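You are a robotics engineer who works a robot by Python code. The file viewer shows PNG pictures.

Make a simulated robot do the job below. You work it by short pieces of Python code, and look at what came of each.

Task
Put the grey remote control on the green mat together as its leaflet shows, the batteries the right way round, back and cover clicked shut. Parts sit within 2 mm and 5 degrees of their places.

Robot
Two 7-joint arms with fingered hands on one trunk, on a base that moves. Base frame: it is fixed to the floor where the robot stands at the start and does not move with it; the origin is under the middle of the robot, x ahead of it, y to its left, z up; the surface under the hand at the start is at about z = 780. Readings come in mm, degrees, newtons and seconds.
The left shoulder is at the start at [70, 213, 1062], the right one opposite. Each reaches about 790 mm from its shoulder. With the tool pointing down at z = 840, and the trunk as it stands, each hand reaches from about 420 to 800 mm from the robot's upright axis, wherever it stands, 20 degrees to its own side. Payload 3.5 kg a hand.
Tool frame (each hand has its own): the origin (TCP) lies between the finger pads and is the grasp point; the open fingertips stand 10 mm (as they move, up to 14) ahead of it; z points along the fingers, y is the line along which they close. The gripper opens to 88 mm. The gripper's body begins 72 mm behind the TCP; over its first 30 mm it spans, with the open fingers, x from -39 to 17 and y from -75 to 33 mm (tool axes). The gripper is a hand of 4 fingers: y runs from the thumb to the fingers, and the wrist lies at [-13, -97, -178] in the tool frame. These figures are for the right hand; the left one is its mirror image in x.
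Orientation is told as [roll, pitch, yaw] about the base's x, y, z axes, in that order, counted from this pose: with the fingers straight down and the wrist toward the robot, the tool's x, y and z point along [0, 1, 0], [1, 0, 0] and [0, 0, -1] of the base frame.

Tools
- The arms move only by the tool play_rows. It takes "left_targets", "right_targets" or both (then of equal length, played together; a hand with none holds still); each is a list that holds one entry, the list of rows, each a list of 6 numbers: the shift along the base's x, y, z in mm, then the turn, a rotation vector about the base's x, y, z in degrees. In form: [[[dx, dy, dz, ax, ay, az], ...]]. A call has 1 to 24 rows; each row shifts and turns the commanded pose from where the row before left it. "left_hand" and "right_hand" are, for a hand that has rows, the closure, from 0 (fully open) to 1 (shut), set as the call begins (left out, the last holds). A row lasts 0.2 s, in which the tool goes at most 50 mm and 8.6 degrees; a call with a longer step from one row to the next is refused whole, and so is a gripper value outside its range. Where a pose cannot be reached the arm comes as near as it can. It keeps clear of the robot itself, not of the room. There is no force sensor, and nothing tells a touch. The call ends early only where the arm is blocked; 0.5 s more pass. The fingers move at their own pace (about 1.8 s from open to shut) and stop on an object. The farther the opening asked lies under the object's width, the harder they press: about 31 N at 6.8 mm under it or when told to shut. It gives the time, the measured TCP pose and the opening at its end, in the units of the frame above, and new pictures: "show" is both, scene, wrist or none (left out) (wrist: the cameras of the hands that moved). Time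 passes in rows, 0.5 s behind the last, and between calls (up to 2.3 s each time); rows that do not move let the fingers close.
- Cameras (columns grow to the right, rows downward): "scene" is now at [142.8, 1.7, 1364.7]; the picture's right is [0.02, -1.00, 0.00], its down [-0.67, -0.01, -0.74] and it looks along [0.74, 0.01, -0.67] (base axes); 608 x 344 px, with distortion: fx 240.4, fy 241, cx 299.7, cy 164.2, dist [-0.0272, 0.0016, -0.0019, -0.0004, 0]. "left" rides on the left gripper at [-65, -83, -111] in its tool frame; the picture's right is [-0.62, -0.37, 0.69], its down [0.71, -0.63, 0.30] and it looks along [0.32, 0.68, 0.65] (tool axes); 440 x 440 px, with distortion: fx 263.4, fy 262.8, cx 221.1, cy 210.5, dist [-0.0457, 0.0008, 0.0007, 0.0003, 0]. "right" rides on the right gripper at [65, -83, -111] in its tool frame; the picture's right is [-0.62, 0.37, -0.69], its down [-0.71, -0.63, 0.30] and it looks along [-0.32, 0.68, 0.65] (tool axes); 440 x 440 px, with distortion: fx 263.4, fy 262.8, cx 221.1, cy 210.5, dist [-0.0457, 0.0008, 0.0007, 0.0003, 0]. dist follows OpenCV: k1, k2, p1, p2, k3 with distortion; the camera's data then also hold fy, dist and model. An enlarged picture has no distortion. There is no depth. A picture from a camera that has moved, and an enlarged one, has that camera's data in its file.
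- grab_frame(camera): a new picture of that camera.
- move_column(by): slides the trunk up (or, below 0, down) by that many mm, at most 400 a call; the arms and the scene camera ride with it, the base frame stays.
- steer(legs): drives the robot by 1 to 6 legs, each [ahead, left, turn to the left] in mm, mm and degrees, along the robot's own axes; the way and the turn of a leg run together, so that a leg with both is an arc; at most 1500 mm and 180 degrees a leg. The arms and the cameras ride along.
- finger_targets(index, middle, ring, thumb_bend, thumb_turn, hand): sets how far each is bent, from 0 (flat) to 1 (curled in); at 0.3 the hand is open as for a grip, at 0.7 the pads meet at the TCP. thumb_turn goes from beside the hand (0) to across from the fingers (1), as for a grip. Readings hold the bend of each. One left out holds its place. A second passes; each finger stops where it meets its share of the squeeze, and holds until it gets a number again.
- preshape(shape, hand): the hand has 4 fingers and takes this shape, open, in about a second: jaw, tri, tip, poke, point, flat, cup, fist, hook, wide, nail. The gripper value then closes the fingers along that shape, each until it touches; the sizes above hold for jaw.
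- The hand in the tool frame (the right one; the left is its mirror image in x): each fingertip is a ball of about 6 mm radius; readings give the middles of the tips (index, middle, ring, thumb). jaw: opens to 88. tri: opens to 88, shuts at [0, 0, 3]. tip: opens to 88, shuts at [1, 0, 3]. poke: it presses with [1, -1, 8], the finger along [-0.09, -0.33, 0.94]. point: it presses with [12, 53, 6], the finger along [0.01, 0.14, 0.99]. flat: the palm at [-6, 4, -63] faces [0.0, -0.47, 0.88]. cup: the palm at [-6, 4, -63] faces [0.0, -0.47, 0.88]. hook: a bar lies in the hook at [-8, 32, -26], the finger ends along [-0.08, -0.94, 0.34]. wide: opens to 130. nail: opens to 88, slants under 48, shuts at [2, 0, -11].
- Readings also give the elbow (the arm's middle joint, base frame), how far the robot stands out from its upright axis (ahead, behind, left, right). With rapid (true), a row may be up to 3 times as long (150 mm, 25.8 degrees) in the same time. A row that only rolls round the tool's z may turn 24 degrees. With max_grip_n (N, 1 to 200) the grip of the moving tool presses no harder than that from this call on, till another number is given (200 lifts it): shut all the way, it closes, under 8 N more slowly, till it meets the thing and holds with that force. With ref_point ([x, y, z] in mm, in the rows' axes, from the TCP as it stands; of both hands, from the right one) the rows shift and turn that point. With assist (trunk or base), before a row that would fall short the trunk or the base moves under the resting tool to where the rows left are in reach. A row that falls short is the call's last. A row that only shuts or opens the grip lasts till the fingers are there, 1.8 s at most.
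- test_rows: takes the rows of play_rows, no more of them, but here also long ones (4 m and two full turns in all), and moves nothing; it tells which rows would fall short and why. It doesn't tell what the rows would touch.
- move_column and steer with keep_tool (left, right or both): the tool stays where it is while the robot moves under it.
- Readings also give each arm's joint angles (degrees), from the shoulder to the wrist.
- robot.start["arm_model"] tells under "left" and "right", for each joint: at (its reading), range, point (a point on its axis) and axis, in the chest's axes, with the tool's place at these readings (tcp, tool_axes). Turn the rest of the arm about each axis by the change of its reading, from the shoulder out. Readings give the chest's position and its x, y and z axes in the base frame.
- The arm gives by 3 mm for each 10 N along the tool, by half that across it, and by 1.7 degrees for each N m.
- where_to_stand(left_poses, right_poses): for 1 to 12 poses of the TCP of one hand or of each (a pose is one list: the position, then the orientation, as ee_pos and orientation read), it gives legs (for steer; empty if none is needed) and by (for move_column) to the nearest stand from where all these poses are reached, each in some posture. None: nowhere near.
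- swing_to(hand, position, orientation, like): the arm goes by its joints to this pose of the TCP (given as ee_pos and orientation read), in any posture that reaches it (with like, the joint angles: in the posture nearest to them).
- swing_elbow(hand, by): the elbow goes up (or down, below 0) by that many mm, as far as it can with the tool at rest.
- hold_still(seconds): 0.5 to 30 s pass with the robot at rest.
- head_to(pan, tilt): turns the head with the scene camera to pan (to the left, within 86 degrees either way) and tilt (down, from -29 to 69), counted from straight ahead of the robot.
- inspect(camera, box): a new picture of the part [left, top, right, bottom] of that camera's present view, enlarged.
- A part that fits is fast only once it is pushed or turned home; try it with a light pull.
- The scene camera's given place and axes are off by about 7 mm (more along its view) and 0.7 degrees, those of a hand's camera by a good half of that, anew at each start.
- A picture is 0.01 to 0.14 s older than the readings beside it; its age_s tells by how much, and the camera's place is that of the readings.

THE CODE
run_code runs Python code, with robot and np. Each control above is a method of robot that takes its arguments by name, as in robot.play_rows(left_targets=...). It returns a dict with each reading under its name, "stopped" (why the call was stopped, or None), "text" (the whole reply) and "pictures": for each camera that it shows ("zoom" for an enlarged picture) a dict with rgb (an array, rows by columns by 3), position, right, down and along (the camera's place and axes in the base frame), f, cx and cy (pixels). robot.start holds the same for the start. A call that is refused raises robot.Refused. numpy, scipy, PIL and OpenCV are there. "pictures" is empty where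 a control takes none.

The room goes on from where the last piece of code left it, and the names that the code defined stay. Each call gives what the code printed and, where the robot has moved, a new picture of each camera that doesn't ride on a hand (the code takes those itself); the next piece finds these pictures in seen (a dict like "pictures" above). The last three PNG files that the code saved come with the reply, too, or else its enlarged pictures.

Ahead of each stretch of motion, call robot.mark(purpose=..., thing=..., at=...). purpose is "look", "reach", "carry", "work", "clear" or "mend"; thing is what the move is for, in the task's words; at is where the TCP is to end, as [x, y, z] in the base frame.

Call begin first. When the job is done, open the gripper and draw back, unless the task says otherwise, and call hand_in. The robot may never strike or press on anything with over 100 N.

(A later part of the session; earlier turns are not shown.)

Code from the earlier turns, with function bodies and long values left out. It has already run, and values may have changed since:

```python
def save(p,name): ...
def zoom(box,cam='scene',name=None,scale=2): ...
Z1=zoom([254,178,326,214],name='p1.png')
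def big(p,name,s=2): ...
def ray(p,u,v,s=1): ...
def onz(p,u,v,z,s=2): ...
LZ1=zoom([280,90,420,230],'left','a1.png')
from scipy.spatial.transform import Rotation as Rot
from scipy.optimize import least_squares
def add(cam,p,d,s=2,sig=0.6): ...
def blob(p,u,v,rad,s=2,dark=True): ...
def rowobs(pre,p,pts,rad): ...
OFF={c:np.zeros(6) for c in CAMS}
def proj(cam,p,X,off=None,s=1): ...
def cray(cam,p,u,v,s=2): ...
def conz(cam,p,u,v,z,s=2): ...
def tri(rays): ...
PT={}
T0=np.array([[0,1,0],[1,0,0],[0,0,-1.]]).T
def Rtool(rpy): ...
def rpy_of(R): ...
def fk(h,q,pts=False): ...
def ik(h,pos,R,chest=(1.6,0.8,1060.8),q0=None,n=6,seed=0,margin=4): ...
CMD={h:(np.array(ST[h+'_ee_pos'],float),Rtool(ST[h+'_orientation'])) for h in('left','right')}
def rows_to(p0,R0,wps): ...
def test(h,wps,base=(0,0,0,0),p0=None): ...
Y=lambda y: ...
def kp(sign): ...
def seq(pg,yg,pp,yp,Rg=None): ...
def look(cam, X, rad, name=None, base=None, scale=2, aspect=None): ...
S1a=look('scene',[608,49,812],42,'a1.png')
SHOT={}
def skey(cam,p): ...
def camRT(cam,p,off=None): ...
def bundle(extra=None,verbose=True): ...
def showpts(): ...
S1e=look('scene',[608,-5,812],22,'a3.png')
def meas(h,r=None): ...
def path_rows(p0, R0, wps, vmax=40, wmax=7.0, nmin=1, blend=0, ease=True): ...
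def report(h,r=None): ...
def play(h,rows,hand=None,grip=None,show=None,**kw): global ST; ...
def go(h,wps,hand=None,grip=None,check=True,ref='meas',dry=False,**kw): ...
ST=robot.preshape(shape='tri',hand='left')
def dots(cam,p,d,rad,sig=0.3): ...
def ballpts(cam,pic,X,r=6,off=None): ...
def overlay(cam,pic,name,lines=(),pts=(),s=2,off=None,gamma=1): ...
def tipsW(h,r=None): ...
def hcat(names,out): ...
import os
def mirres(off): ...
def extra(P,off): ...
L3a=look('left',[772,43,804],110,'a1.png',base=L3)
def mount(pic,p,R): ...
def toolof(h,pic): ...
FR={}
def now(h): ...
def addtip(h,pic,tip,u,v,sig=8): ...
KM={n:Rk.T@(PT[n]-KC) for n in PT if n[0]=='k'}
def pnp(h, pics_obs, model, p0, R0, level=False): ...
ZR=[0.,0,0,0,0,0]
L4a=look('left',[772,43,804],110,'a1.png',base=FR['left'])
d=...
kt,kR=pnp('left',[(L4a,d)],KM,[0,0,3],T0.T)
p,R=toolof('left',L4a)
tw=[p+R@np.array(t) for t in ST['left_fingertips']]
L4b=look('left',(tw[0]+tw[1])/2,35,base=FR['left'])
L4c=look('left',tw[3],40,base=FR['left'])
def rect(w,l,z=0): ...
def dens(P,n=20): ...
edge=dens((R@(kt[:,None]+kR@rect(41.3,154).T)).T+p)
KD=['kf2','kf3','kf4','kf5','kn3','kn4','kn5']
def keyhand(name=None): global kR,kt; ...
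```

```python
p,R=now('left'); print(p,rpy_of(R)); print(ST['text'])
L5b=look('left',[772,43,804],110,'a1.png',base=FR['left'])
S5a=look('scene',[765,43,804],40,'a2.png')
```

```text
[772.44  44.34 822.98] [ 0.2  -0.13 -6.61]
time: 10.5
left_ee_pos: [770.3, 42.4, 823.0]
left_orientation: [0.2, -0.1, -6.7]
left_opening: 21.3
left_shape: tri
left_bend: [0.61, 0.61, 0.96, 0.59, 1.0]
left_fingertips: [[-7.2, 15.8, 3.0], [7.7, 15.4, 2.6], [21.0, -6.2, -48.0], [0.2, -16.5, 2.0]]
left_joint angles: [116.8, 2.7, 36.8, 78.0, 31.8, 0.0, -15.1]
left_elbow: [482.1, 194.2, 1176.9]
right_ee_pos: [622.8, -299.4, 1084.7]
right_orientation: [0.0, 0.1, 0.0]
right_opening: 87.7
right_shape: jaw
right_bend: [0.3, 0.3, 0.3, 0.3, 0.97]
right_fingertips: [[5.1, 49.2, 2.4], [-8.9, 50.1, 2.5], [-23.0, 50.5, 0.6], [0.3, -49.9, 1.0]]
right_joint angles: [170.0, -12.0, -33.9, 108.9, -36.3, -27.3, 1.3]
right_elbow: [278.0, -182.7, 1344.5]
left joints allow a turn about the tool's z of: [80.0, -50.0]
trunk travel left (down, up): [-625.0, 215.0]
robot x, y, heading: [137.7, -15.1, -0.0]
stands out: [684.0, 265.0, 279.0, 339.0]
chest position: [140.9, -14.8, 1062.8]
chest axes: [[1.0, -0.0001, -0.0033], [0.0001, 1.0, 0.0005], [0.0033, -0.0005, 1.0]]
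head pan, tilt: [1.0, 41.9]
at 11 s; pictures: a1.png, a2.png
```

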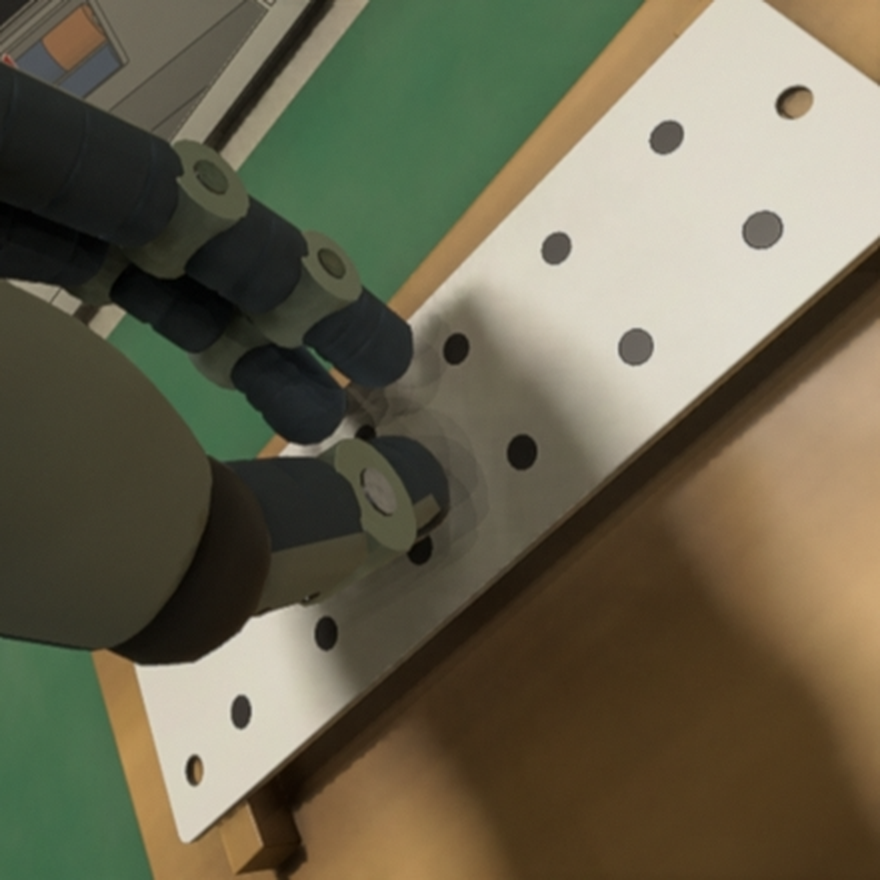

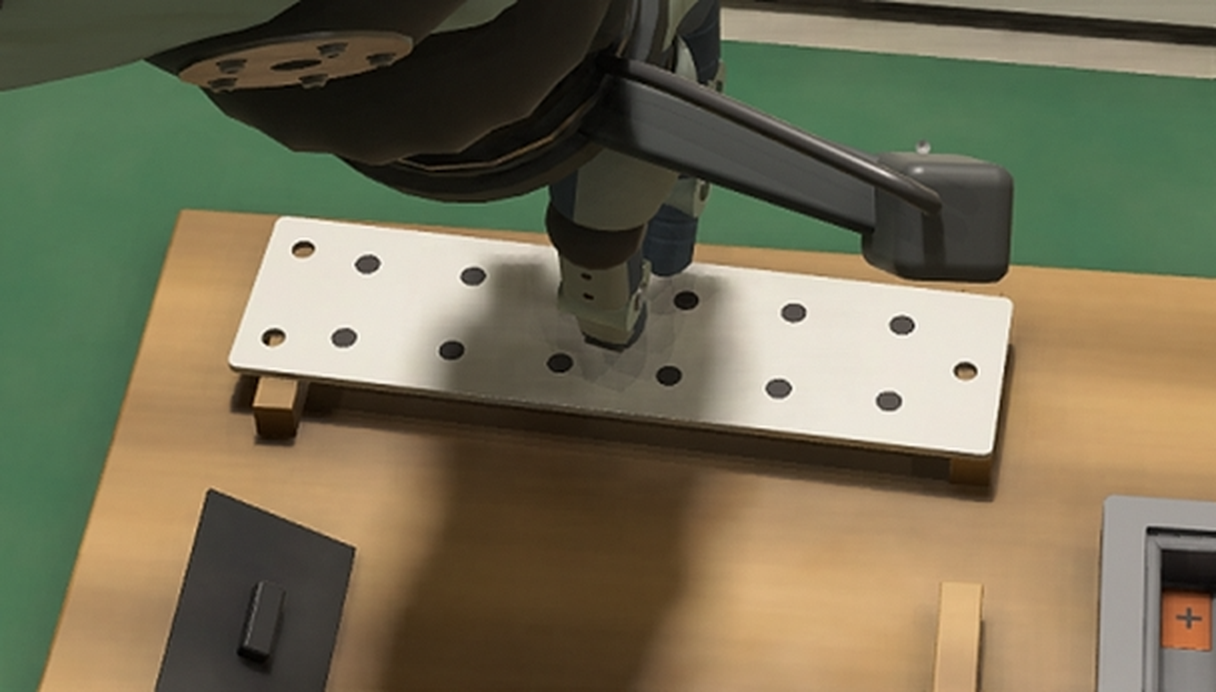

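```python
def toolray(h,pic,u,v):
    p,R=toolof(h,pic); Rc,t=camRT(h,pic,OFF[h]); d=Rc@np.array([((u+.5)/2-.5-pic['cx'])/pic['f'],((v+.5)/2-.5-pic['cy'])/pic['f'],1])
    return R.T@(t-p),R.T@d/np.linalg.norm(d)
def onplane(o,d,ax,val): return o+d*(val-o[ax])/d[ax]
for nm,q,x in [('index DIP',(357,177),-14),('index PIP',(249,110),-15),('thumb IP',(524,640),-8)]: print(nm,onplane(*toolray('left',L3a,*q),0,x))
d={n:blob(L5b,*q,12) for n,q in dict(kf3=(456,348),kf4=(556,248),kf5=(666,137),kn0=(241,711),kn1=(326,633),kn3=(522,451),kn4=(636,346),kn5=(762,229)).items()}
kt,kR=pnp('left',[(L5b,d)],KM,[0,0,19],T0.T); print(kt,Rot.from_matrix(T0@kR).as_euler('xyz',degrees=True))
p,R=toolof('left',L5b); print(p+R@kt, Rot.from_matrix(R@kR).as_euler('xyz',degrees=True))
print(CMD['left'][0],rpy_of(CMD['left'][1]))
# thickness of the sheet from the near edge in the close picture
o,dd=toolray('left',L4c,700,128); print(onplane(o,dd,2,4.53)); y0=onplane(o,dd,2,4.53)[1]; print(onplane(*toolray('left',L4c,715,145),1,y0))
```

```text
index DIP [-14.    36.17  -9.01]
index PIP [-15.    39.19 -29.61]
thumb IP [ -8.   -38.13 -16.21]
pnp rms 0.85 sd [0.09 0.15 0.23] [0.51 0.26 0.15]
[-0.11 -1.18 19.88] [-0.23 -0.4  -0.34]
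[771.3   44.43 803.09] [-0.03 -0.52 -6.95]
[775.19  42.68 821.9 ] [-0.   -0.1  -6.48]
[-18.17 -23.01   4.53]
[-17.46 -23.01   6.65]
at 11 s; pictures: none, as the robot has not moved
```

```python
robot.mark(purpose='mend',thing='keypad',at=[772,43,805])
play('left',[[0,0,-1,0,0,0],[0,0,-2,0,0,0],[0,0,-2,0,0,0],[0,0,-3,0,0,0],[0,0,-5,0,0,-0.15],[0,0,-3.5,0,0,-0.15],[0,0,-1.5,0,0,0]],hand=0.44)
kt=np.array([0,-1.2,1.9]); kR=T0.T; KD=['kf2','kf3','kf4','kf5','kn3','kn4','kn5']
L6=keyhand('a1.png')
```

```text
left [772.1, 44.2, 805.4] [0.2, -0.1, -6.7] open 48.0 stop None t 12.7
  tips [[-7.7, 30.0, 3.0], [7.3, 28.9, 3.3], [22.4, -6.2, -47.4], [0.6, -30.6, 2.9]] q [114.4, 2.1, 36.0, 76.8, 30.8, 1.3, -15.2]
pnp rms 0.06 sd [0.05 0.1  0.13] [0.25 0.17 0.1 ]
in hand [-0.07 -2.48  1.69] [-0.24  0.03 -0.42] tool [773.3   43.08 804.34] [ 0.23 -0.22 -6.6 ]
at 13 s; pictures: scene, a1.png
```

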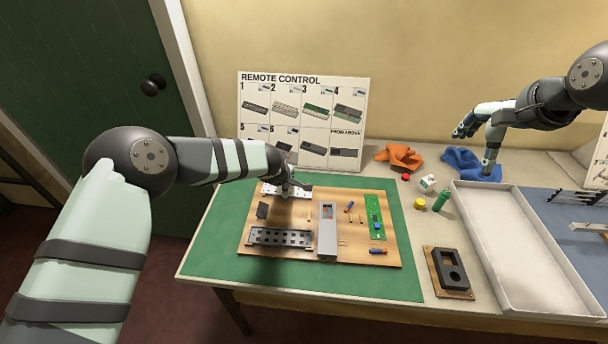

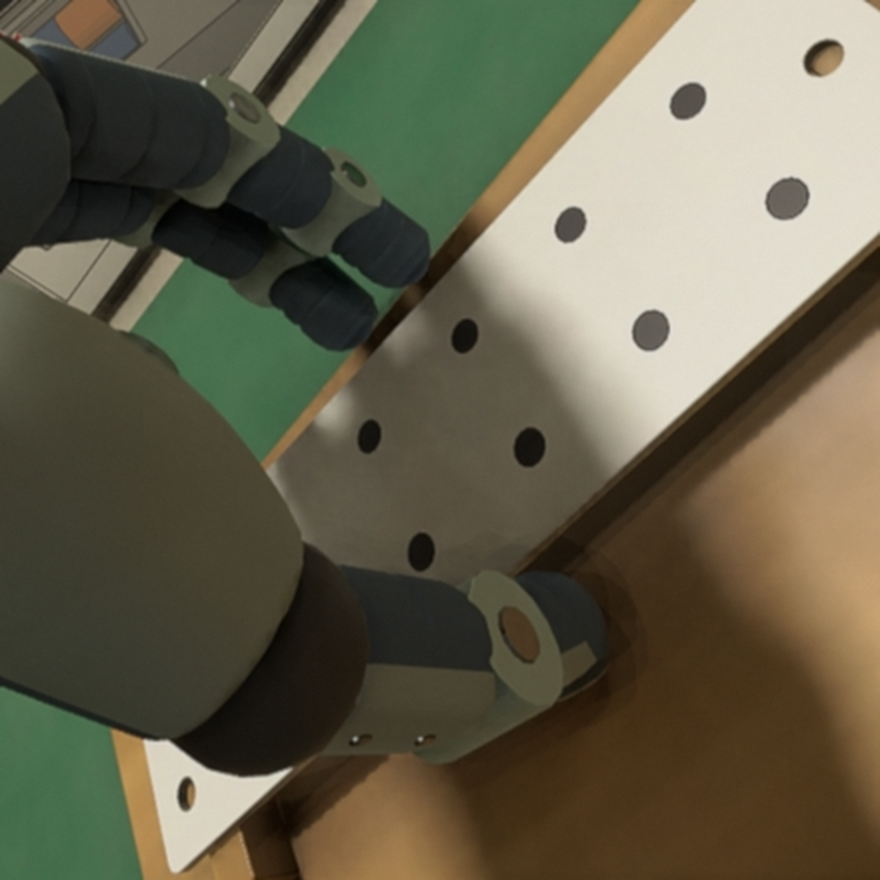

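```python
play('left',[[-1.3,0,0,0,0,0],ZR,ZR],hand=0.555,grip=5)
L7=keyhand('a1.png')
```

```text
left [771.2, 42.8, 805.5] [0.2, -0.2, -6.7] open 37.4 stop None t 13.8
  tips [[-7.3, 25.8, 3.9], [7.4, 24.4, 3.3], [20.4, -6.3, -50.6], [0.0, -25.5, 2.8]] q [114.5, 2.1, 36.1, 77.3, 30.9, 1.6, -15.0]
pnp rms 0.13 sd [0.05 0.1  0.13] [0.24 0.17 0.11]
in hand [0.78 0.14 1.17] [-0.32  0.07  0.38] tool [771.52  42.68 803.91] [ 0.22 -0.21 -6.53]
at 14 s; pictures: scene, a1.png
```

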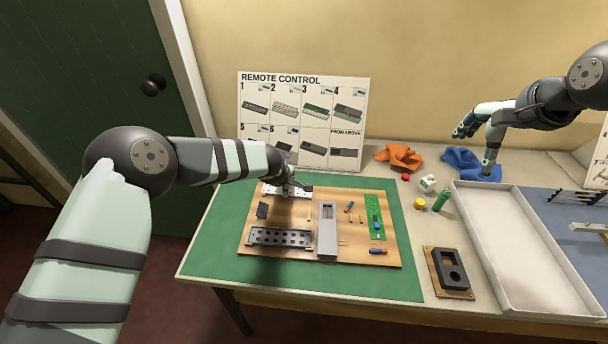

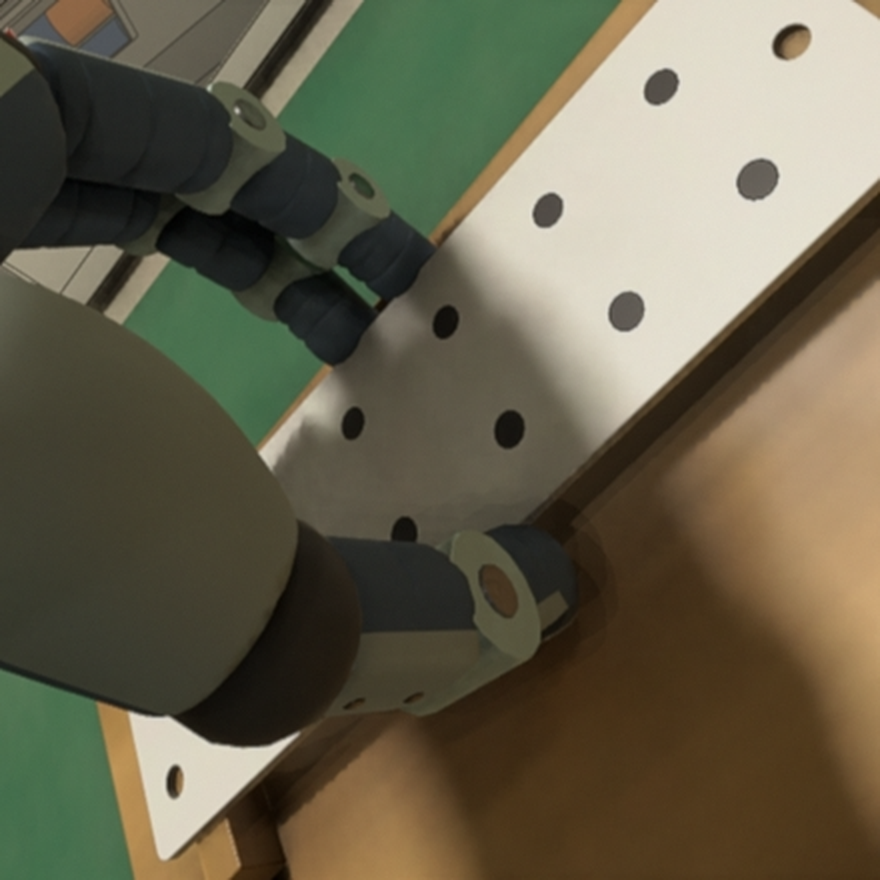

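```python
robot.mark(purpose='carry',thing='keypad',at=[614,51,820])
play('left',[[0,0,3,0,0,0],[0,0,5,0,0,0]])
KD=['kf2','kf3','kf4','kf5','kn3','kn4','kn5']
L8=keyhand('a1.png')
```

```text
left [770.7, 44.0, 813.2] [0.2, -0.2, -6.7] open 37.6 stop None t 14.6
  tips [[-7.6, 24.8, 3.9], [7.4, 24.4, 3.3], [21.0, -6.4, -49.6], [0.1, -25.9, 2.7]] q [115.6, 2.3, 36.3, 77.6, 31.2, 0.8, -15.0]
pnp rms 0.09 sd [0.05 0.1  0.13] [0.25 0.17 0.11]
in hand [ 0.88 -0.78  1.62] [-0.2  -0.16 -0.13] tool [772.32  44.18 813.23] [ 0.34 -0.13 -6.57]
at 15 s; pictures: scene, a1.png
```

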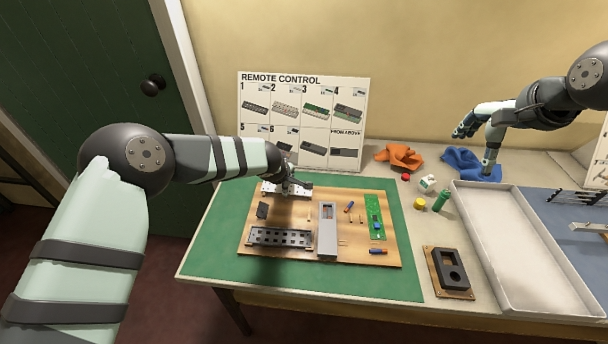

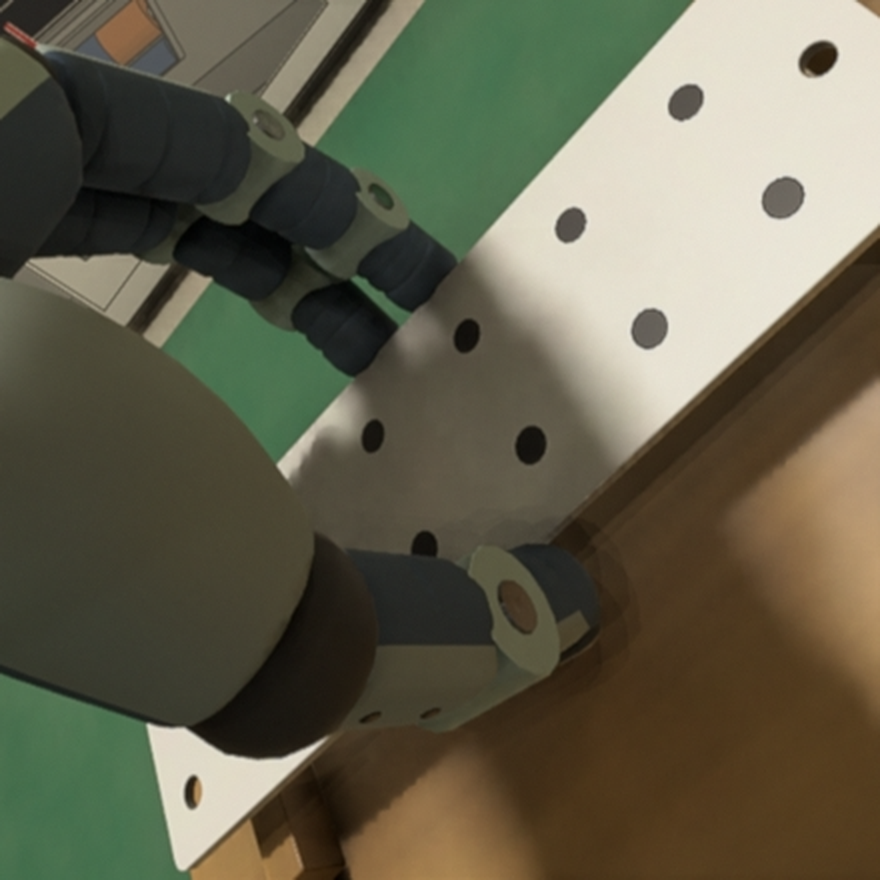

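```python
SC=np.mean([PT[f's{r}{i}'] for r in 'fn' for i in range(6)],0)
SY=np.degrees(np.arctan2(*((PT['sf0']+PT['sn0']-PT['sf5']-PT['sn5'])[[1,0]])))-90; print(SC,SY)
p0,R0_=CMD['left']; y0=rpy_of(R0_)[2]
pm=np.array([771.8,44,813.2])
w=np.r_[0,0.35,0.8,np.ones(19),0.8,0.4]; s=np.cumsum(w)/w.sum(); dyaw=(SY-180)-(-6.6); print(dyaw,dyaw/w.sum())
tgt=np.array([SC[0]-0.8,SC[1]+0.9,832.])
n=len(w); t=np.arange(1,n+1)/n
sm=lambda x:np.clip(x,0,1)**2*(3-2*np.clip(x,0,1))
xy=pm[:2]+np.outer(sm((t-0.04)/0.8),tgt[:2]-pm[:2])
z=pm[2]+(845-pm[2])*np.sin(np.clip(t/0.16,0,1)*np.pi/2)+(tgt[2]-845)*sm((t-0.7)/0.3)
wps=[(np.r_[xy[i],z[i]],Y(-6.6+dyaw*s[i])) for i in range(n)]
rows=rows_to(pm,Y(-6.6),wps); print(np.abs(rows).max(0))
tt=robot.test_rows(left_targets=[rows])['text']; print(tt)
if 'every row' in tt:
    play('left',rows); L9=keyhand('a1.png'); S9=look('scene',SC,45,'a2.png')
```

```text
[614.58  50.77 801.08] -3.6854046156514215
-177.0854046156514 -8.294398342653462
[12.33  0.6  12.65  0.    0.    8.29]
every row is in reach
left fingertips at the last pose, as now bent (base frame): [[588.0, 61.0, 828.0], [587.0, 46.0, 829.0], [617.0, 29.0, 881.0], [639.0, 49.0, 829.0]]
left [613.5, 49.3, 831.5] [-0.2, -0.3, 176.1] open 38.0 stop None t 19.9
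  tips [[-7.6, 24.8, 3.9], [7.4, 24.4, 3.3], [20.9, -5.3, -46.7], [-1.1, -26.7, 2.5]] q [113.7, -9.7, 11.5, 60.5, -32.9, -89.6, -135.4]
pnp rms 0.14 sd [0.05 0.1  0.13] [0.25 0.17 0.11]
in hand [ 0.64 -1.    1.89] [-0.07 -0.56  0.55] tool [614.14  49.3  831.67] [ -0.19  -0.44 176.06]
at 20 s; pictures: scene, a1.png, a2.png
```

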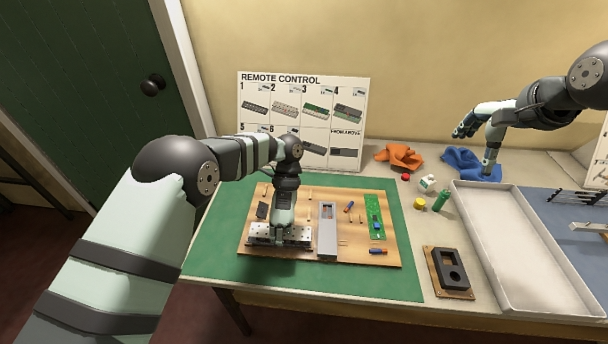

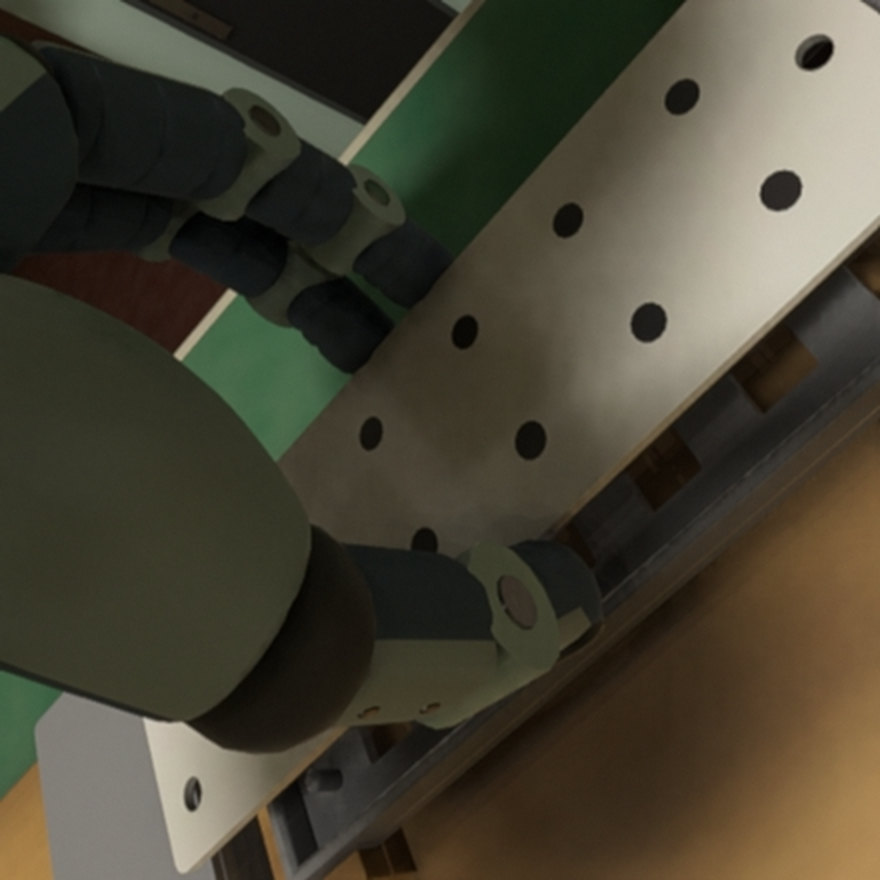

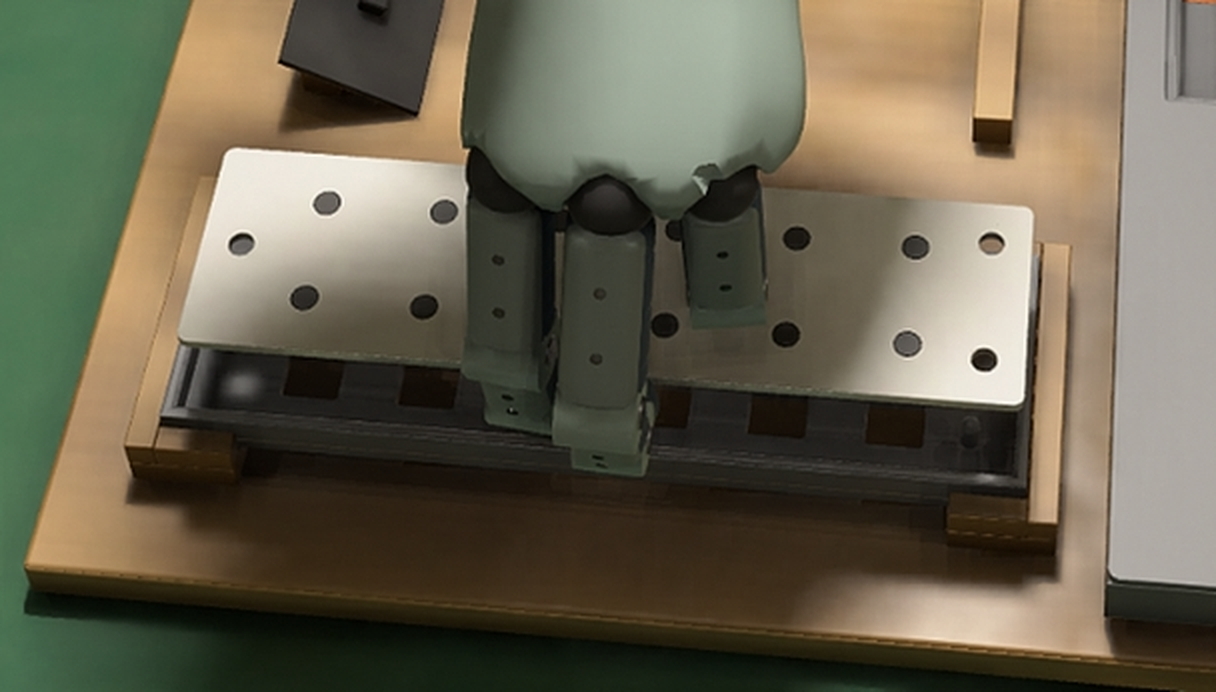

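```python
big(FR['left'],'a3.png')
L9a=look('left',PT['pinf'],50,base=FR['left']); L9b=look('left',PT['sf0'],65,base=FR['left'])
Rs=Rot.from_euler('z',SY,degrees=True).as_matrix()
def shellW(P): return np.array(P,float)@Rs.T+SC
wins=[dens(shellW(rect(10,11)+[sx*10.1,-55+22*i,0]),2) for sx in(1,-1) for i in range(6)]
stat=[PT[n] for n in('pinf','pinn','pin1','sFL','sFR','sNL','sNR','bNL','wNL')]
overlay('left',L9a,'a1.png',wins,stat,gamma=0.5); overlay('left',L9b,'a2.png',wins,stat,gamma=0.5)
```

```text
at 20 s; pictures: a3.png, a1.png, a2.png
```

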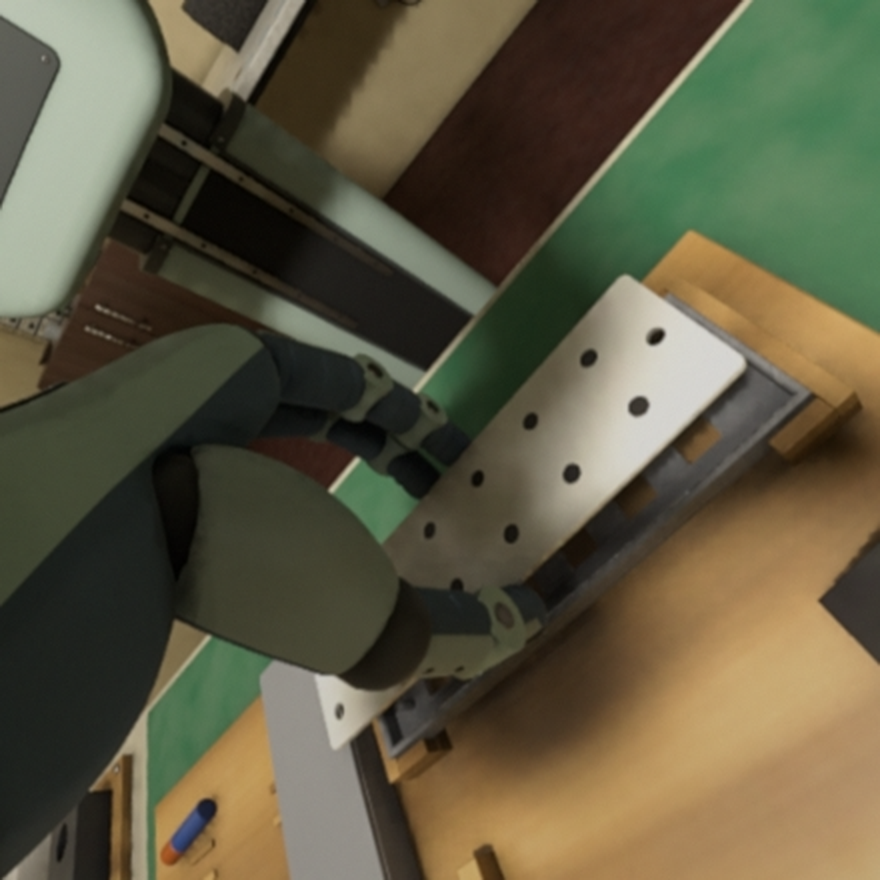

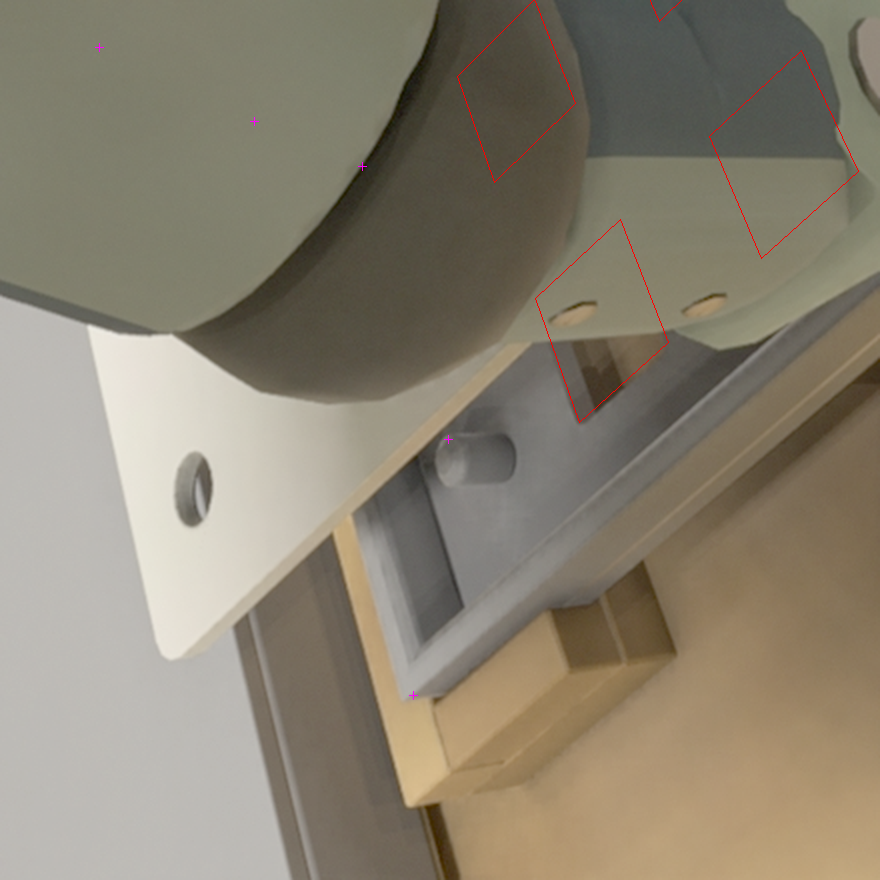

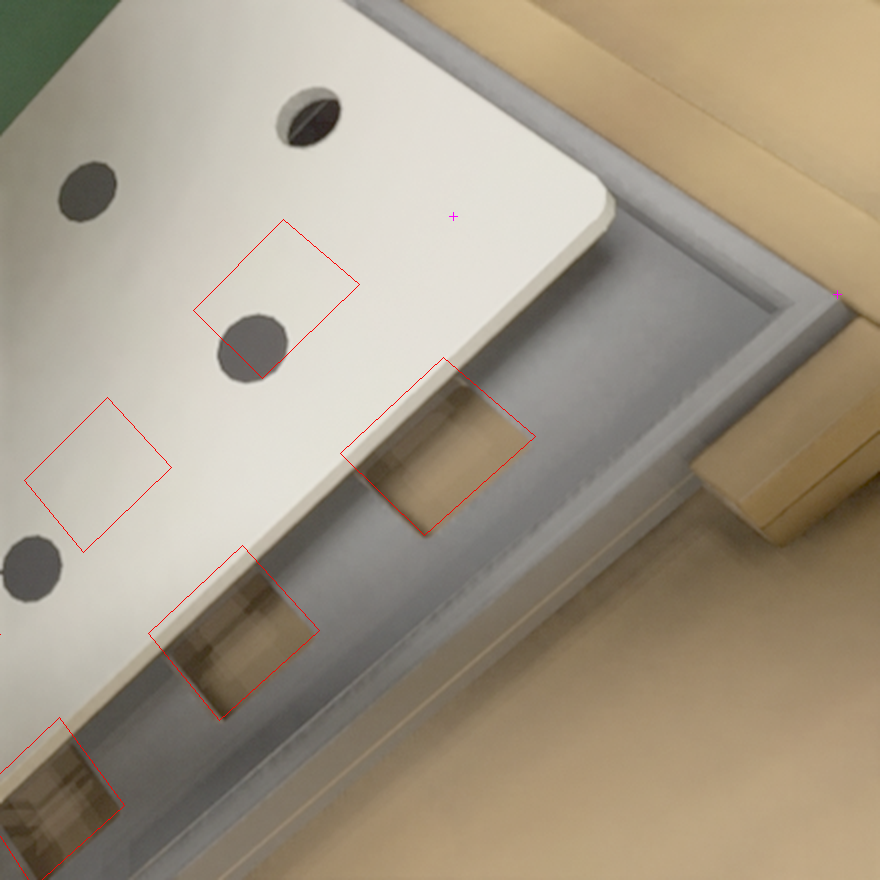

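```python
def fitpose(obs,model,t0,R0,prior=None,verbose=True):
    # obs: [(cam,pic,{name:(u,v)},sigma)] world pose of a model
    def res(x):
        Rm=Rot.from_rotvec(x[3:6]).as_matrix()@R0
        r=[((proj(c,pic,np.array([x[:3]+Rm@model[n] for n in d]),s=2)-np.array(list(d.values())))/sg).ravel() for c,pic,d,sg in obs]
        if prior: r.append(np.array(prior(x[:3],Rm)))
        return np.concatenate(r)
    s=least_squares(res,np.r_[t0,0,0,0]); Rm=Rot.from_rotvec(s.x[3:]).as_matrix()@R0
    if verbose: print('fit rms',round(np.std(s.fun),2),'pos',s.x[:3],'rpy',Rot.from_matrix(Rm).as_euler('xyz',degrees=True))
    return s.x[:3],Rm
def keyworld(Lp,Sp):
    p,R=toolof('left',Lp); t0=p+R@kt; R0=R@kR
    print('by hand cam',t0,Rot.from_matrix(R0).as_euler('xyz',degrees=True))
    dl={n:blob(Lp,*proj('left',Lp,t0+R0@KM[n],s=2),13) for n in KD}
    ds={n:blob(Sp,*proj('scene',Sp,t0+R0@KM[n],s=2),10) for n in ['kf0','kf1','kf4','kf5','kn0','kn1','kn5']}
    return fitpose([('left',Lp,dl,1.0),('scene',Sp,ds,0.5)],KM,t0,R0)
tk,Rk_=keyworld(L9,S9)
print('scene check wNL',conz('scene',S9,25,569,PT['wNL'][2])-PT['wNL'],conz('scene',S9,279,63,PT['cNL'][2])-PT['cNL'])
print('shell centre',SC,SY)
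# rim height and pin top by stereo between the near and far views
print('pin top',tri([cray('left',L9a,451,461),cray('scene',S1e,795,268),cray('scene',Z1,993,291)]))
print('rim crest FR',tri([cray('left',L9a,408,676),cray('scene',S1e,907,173),cray('left',LZ1,580,92)]))
print('rim crest FL',tri([cray('left',L9b,818,298),cray('scene',S1a,216,186),cray('left',LZ1,81,578)]))
```

```text
by hand cam [615.08  48.6  829.78] [ -0.26  -1.   176.62]
fit rms 2.95 pos [614.29  48.97 829.  ] rpy [ -0.02  -0.6  176.68]
scene check wNL [-0.28  0.4   0.  ] [-0.34  0.26  0.  ]
shell centre [614.58  50.77 801.08] -3.6854046156514215
pin top (array([622.89, -18.98, 806.16]), [np.float64(0.4382985205634736), np.float64(0.06328852329619411), np.float64(0.38637739710945684)])
rim crest FR (array([632.79, -29.75, 806.81]), [np.float64(0.47126789384085693), np.float64(0.33722370889775055), np.float64(0.3415852527190857)])
rim crest FL (array([642.9 , 128.07, 805.62]), [np.float64(0.18882005918596315), np.float64(0.24014158253113035), np.float64(0.38227893419731906)])
at 20 s; pictures: none, as the robot has not moved
```

```python
def resect(cam,obs,pri):
    # obs: [(pic,X,(u,v),sigma)] all from one camera pose; stores the shot offset
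    def res(x): return np.concatenate([(proj(cam,p,np.array(X,float),OFF[cam]+x,2)-uv)/sg for p,X,uv,sg in obs]+[x/np.array(pri)])
    s=least_squares(res,np.zeros(6))
    for p,_,_,_ in obs: SHOT[skey(cam,p)]=s.x
    print('resect',cam,s.x,'res',np.round(s.fun[:-6],1)); return s.x
HP=[.7,.7,.7,.08,.08,.08]; SPR=[.4,.4,.4,.04,.04,.04]
# window corners from the earlier scene picture
wc={}
for n,q in dict(a0=(309,252),b0=(368,257),a1=(428,262),b1=(489,267),a2=(549,271),a5=(916,301),b5=(976,306)).items(): wc[n]=conz('scene',S1a,*q,SC[2]); print(n,Rs.T@(wc[n]-SC))
W=lambda i,sy:shellW([15.1,55-22*i+sy*5.5,0])
resect('left',[(L9b,W(0,1),(535,436),2),(L9b,W(0,-1),(426,537),2),(L9b,W(1,1),(319,631),2),(L9b,W(1,-1),(223,721),2),(L9b,W(2,1),(123,806),2),(L9a,W(5,-1),(581,423),2),(FR['left'],PT['wNL'],(691,229),1.5),(FR['left'],PT['cNR'],(820,600),1.5)],HP)
resect('scene',[(S9,PT['wNL'],(25,569),1.5),(S9,PT['cNL'],(279,63),1.5),(S9,PT['cNR'],(418,114),1.5),(S9,shellW([-15.1,55+5.5,0]),(283,395),1.5),(S9,shellW([-15.1,-55-5.5,0]),(922,447),1.5),(S9,shellW([-15.1,-33-5.5,0]),(806,438),1.5)],SPR)
tk,Rk_=keyworld(L9,S9)
ds={n:blob(S9,*proj('scene',S9,tk+Rk_@KM[n],s=2),10) for n in ['kf0','kf1','kf4','kf5','kn0','kn1','kn5']}
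for n in ds: print(n,np.array(ds[n])-proj('scene',S9,tk+Rk_@KM[n],s=2))
```

```text
a0 [14.39 60.45  0.  ]
b0 [14.35 49.64  0.  ]
a1 [14.33 38.67  0.  ]
b1 [14.32 27.55  0.  ]
a2 [14.51 16.67  0.  ]
a5 [ 14.5  -49.56   0.  ]
b5 [ 14.48 -60.3    0.  ]
resect left [ 0.04 -0.09  0.06 -0.03 -0.05 -0.05] res [ 1.1  0.7  0.1  0.   0.9  0.3 -1.2  0.2  1.2  0.4 -0.6 -0.2 -4.3 -0.4
 -0.3 -2.7]
resect scene [-0.04  0.12 -0.03 -0.01  0.01  0.04] res [ 1.9 -1.3  1.  -1.3  0.1 -0.7 -2.6  0.5  0.6  1.7 -1.   1.1]
by hand cam [615.08  48.6  829.78] [ -0.26  -1.   176.62]
fit rms 3.14 pos [614.14  48.96 828.95] rpy [ -0.08  -0.65 176.68]
kf0 [-1.28  0.33]
kf1 [-1.12  0.56]
kf4 [-1.61  0.85]
kf5 [-1.82  1.06]
kn0 [-2.11 -0.04]
kn1 [-1.39  0.15]
kn5 [-2.22 -0.04]
at 20 s; pictures: none, as the robot has not moved
```

```python
robot.mark(purpose='carry',thing='keypad',at=[614,51,816])
play('left',[[0.2,0.8,-5,0,0.2,-0.15],[0.2,0.9,-6.5,0,0.2,-0.15],[0,0,-3,0,0.1,-0.05]])
L10=keyhand('a1.png'); S10=look('scene',SC,45,'a2.png')
L10b=look('left',PT['sFL'],65,base=FR['left']); L10a=look('left',PT['sFR'],50,base=FR['left'])
overlay('left',L10a,'b1.png',wins,stat,gamma=0.5); overlay('left',L10b,'b2.png',wins,stat,gamma=0.5); hcat(['b1.png','b2.png'],'a3.png'); os.remove('b1.png'); os.remove('b2.png')
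tk,Rk_=keyworld(L10,S10)
```

```text
left [612.9, 52.2, 817.0] [-0.2, -0.5, 175.7] open 38.0 stop None t 20.7
  tips [[-7.6, 24.8, 3.9], [7.4, 24.4, 3.3], [20.9, -5.3, -46.7], [-1.1, -26.7, 2.5]] q [111.7, -10.3, 10.1, 59.4, -33.3, -88.5, -136.0]
pnp rms 0.13 sd [0.05 0.1  0.13] [0.25 0.17 0.11]
in hand [ 0.62 -1.    1.89] [-0.04 -0.47  0.54] tool [615.51  51.2  815.82] [ -0.14  -0.43 175.73]
by hand cam [616.45  50.52 813.92] [ -0.18  -0.9  176.28]
fit rms 2.8 pos [615.62  50.81 813.04] rpy [ -0.18  -0.76 176.25]
at 21 s; pictures: scene, a1.png, a2.png, a3.png
```

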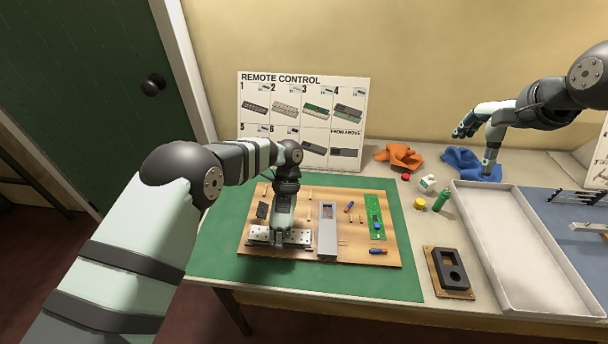

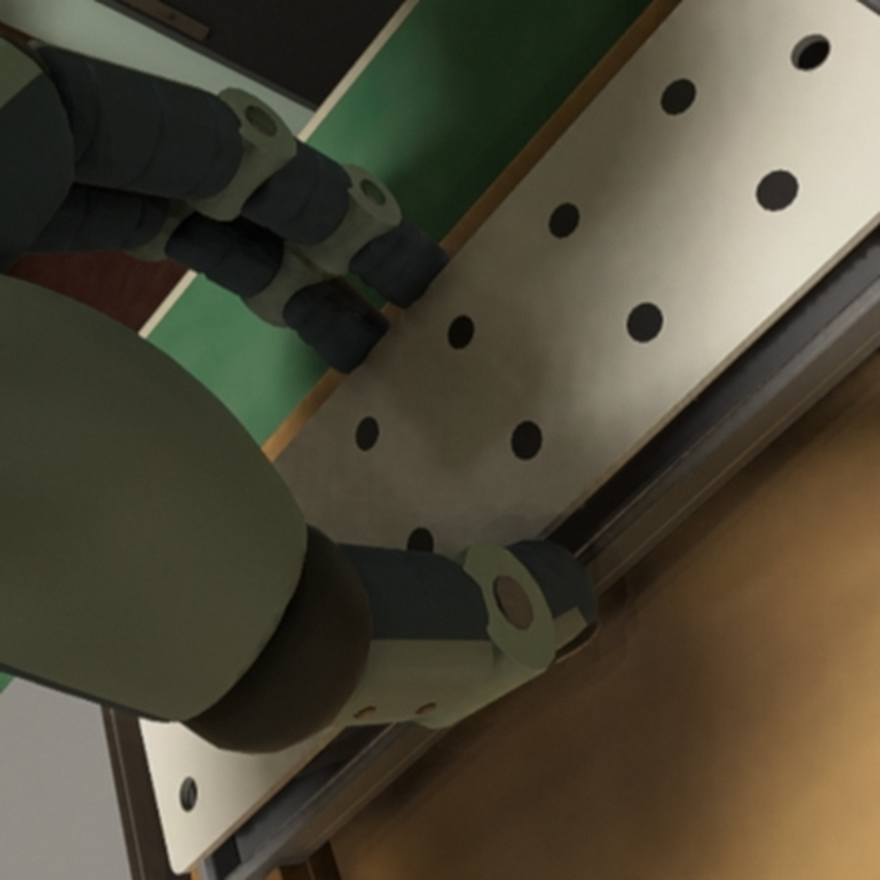

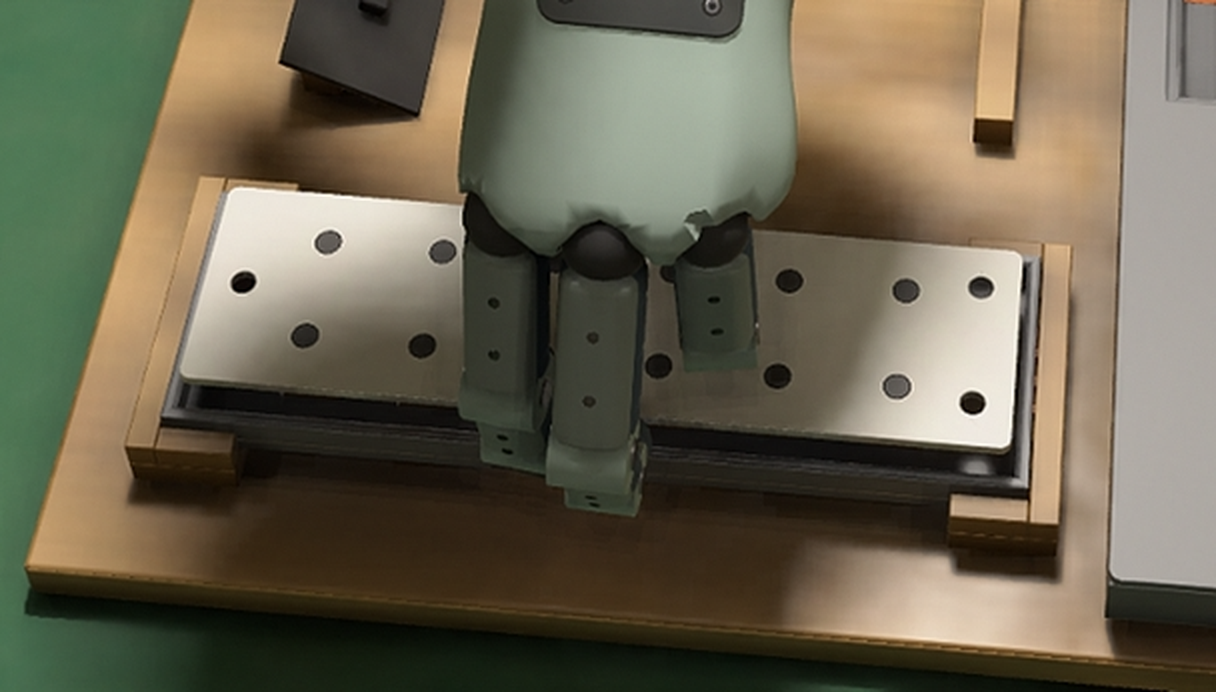

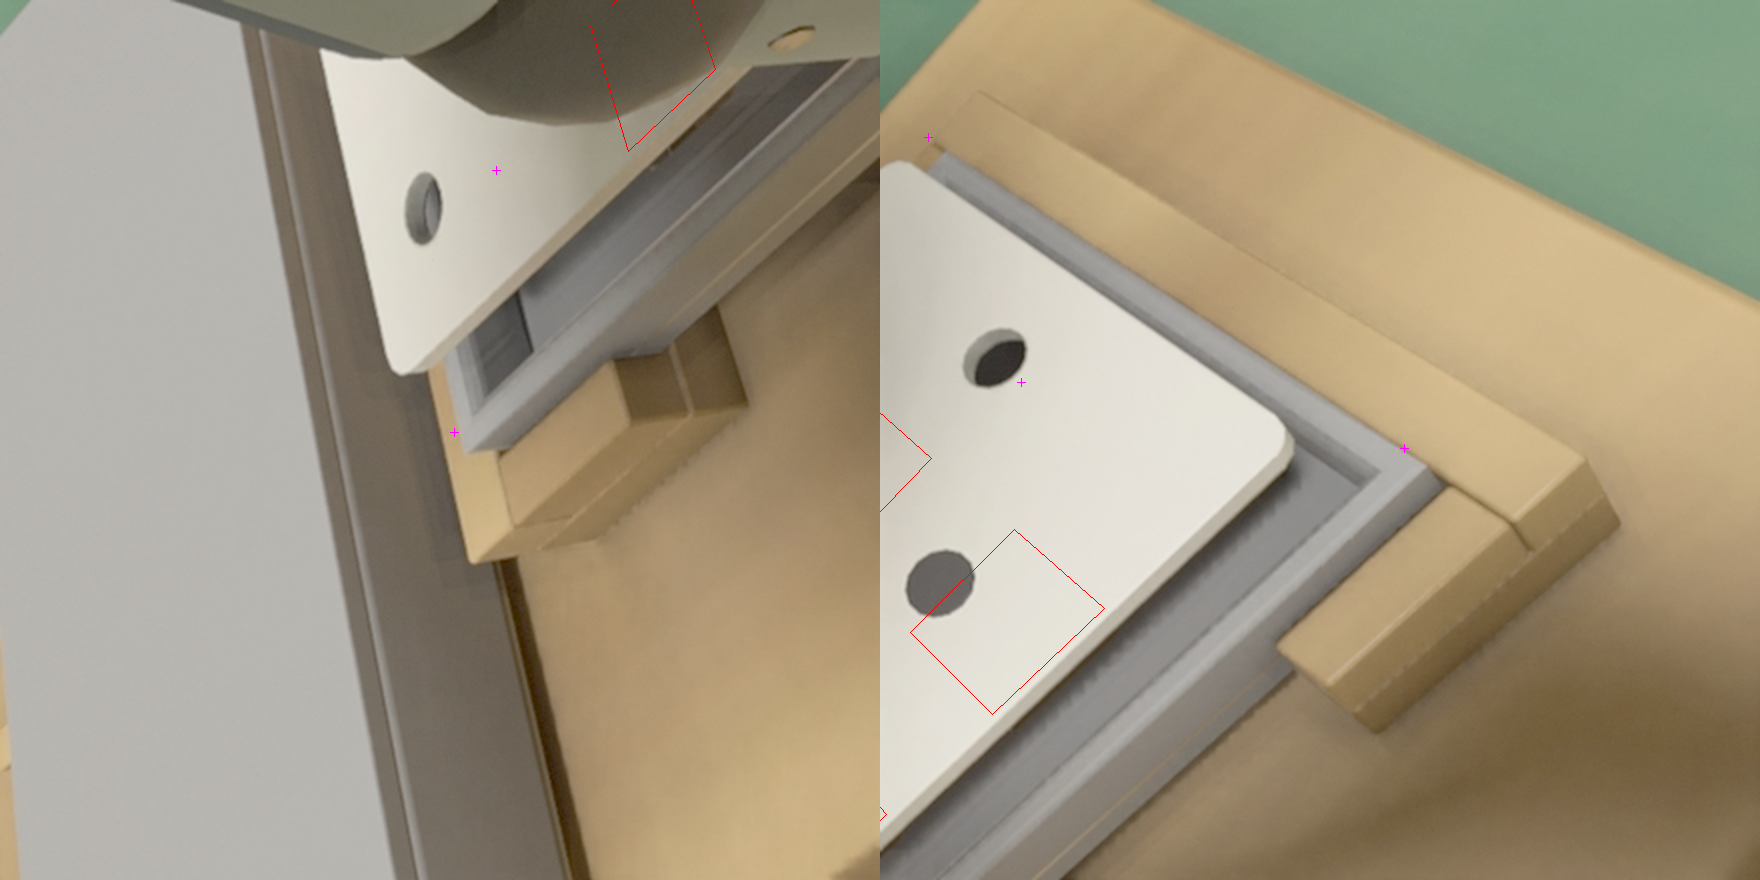

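```python
ST_PTS={}
pairs=[(L9b,(691,466),L10b,(397,646),803.3),(L9b,(780,546),L10b,(497,733),793),(L9b,(836,293),L10b,(546,466),806),(L9a,(554,610),L10a,(612,361),803.3),(L9a,(677,655),L10a,(749,406),793),(L9a,(407,806),L10a,(470,563),803.3),(L9a,(568,672),L10a,(630,422),803.3),(L9a,(402,697),L10a,(466,452),806)]
ob=[(b,conz('left',a,*qa,z),qb,2) for a,qa,b,qb,z in pairs]
for o in ob: print(Rs.T@(o[1]-SC))
resect('left',ob,HP)
SHOT[skey('scene',S10)]=SHOT[skey('scene',S9)]; print(S9['position'],S10['position'])
tk,Rk_=keyworld(L10,S10)
print('offset in shell frame',Rs.T@(tk-SC))
# direct check in the scene picture: rim corners and keypad corners
print([Rs.T@(conz('scene',S10,*q,806.3)-SC) for q in [(1040,257),(1028,489),(162,416)]])
print([Rs.T@(conz('scene',S10,*q,tk[2])-SC) for q in [(227,186),(1023,252),(1011,451),(178,380)]])
```

```text
[25.16 65.78  2.22]
[29.52 65.76 -8.08]
[23.79 79.97  4.92]
[ 25.47 -66.9    2.22]
[ 29.84 -66.27  -8.08]
[ 29.42 -87.39   2.22]
[ 29.49 -67.47   2.22]
[ 24.1  -81.87   4.92]
resect left [-1.41 -1.05  0.03  0.02 -0.05 -0.01] res [ 0.8  1.1 -0.9  0.1 -0.2 -1.6  2.3 -0.2 -1.3 -0.2  0.2 -0.2 -0.8  1.4
 -0.5 -0.7]
[ 281.1  -14.1 1364.4] [ 281.3  -14.1 1364.4]
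by hand cam [616.45  50.52 813.92] [ -0.18  -0.9  176.28]
fit rms 2.25 pos [614.48  50.71 814.6 ] rpy [ -0.14  -0.87 176.2 ]
offset in shell frame [-0.09 -0.07 13.52]
[array([ 24.16, -79.94,   5.22]), array([-23.85, -80.25,   5.22]), array([-23.82,  79.78,   5.22])]
[array([20.36, 77.08, 13.52]), array([ 19.74, -76.65,  13.52]), array([-21.26, -76.77,  13.52]), array([-20.96,  76.27,  13.52])]
at 21 s; pictures: none, as the robot has not moved
```

```python
robot.mark(purpose='clear',thing='keypad',at=[614,51,816])
play('left',[ZR,ZR],hand=0.40,grip=200)
p,R=now('left'); L11=look('left',SC,125,'a1.png',base=FR['left']); S11=look('scene',SC,45,'a2.png')
```

```text
left [614.2, 52.0, 817.3] [-0.1, -1.0, 175.7] open 54.0 stop None t 22.1
  tips [[-6.8, 31.8, 4.4], [6.6, 32.2, 2.6], [20.9, -5.3, -46.7], [0.0, -32.7, 3.4]] q [111.1, -10.1, 10.7, 58.6, -32.9, -89.6, -136.0]
at 22 s; pictures: scene, a1.png, a2.png
```

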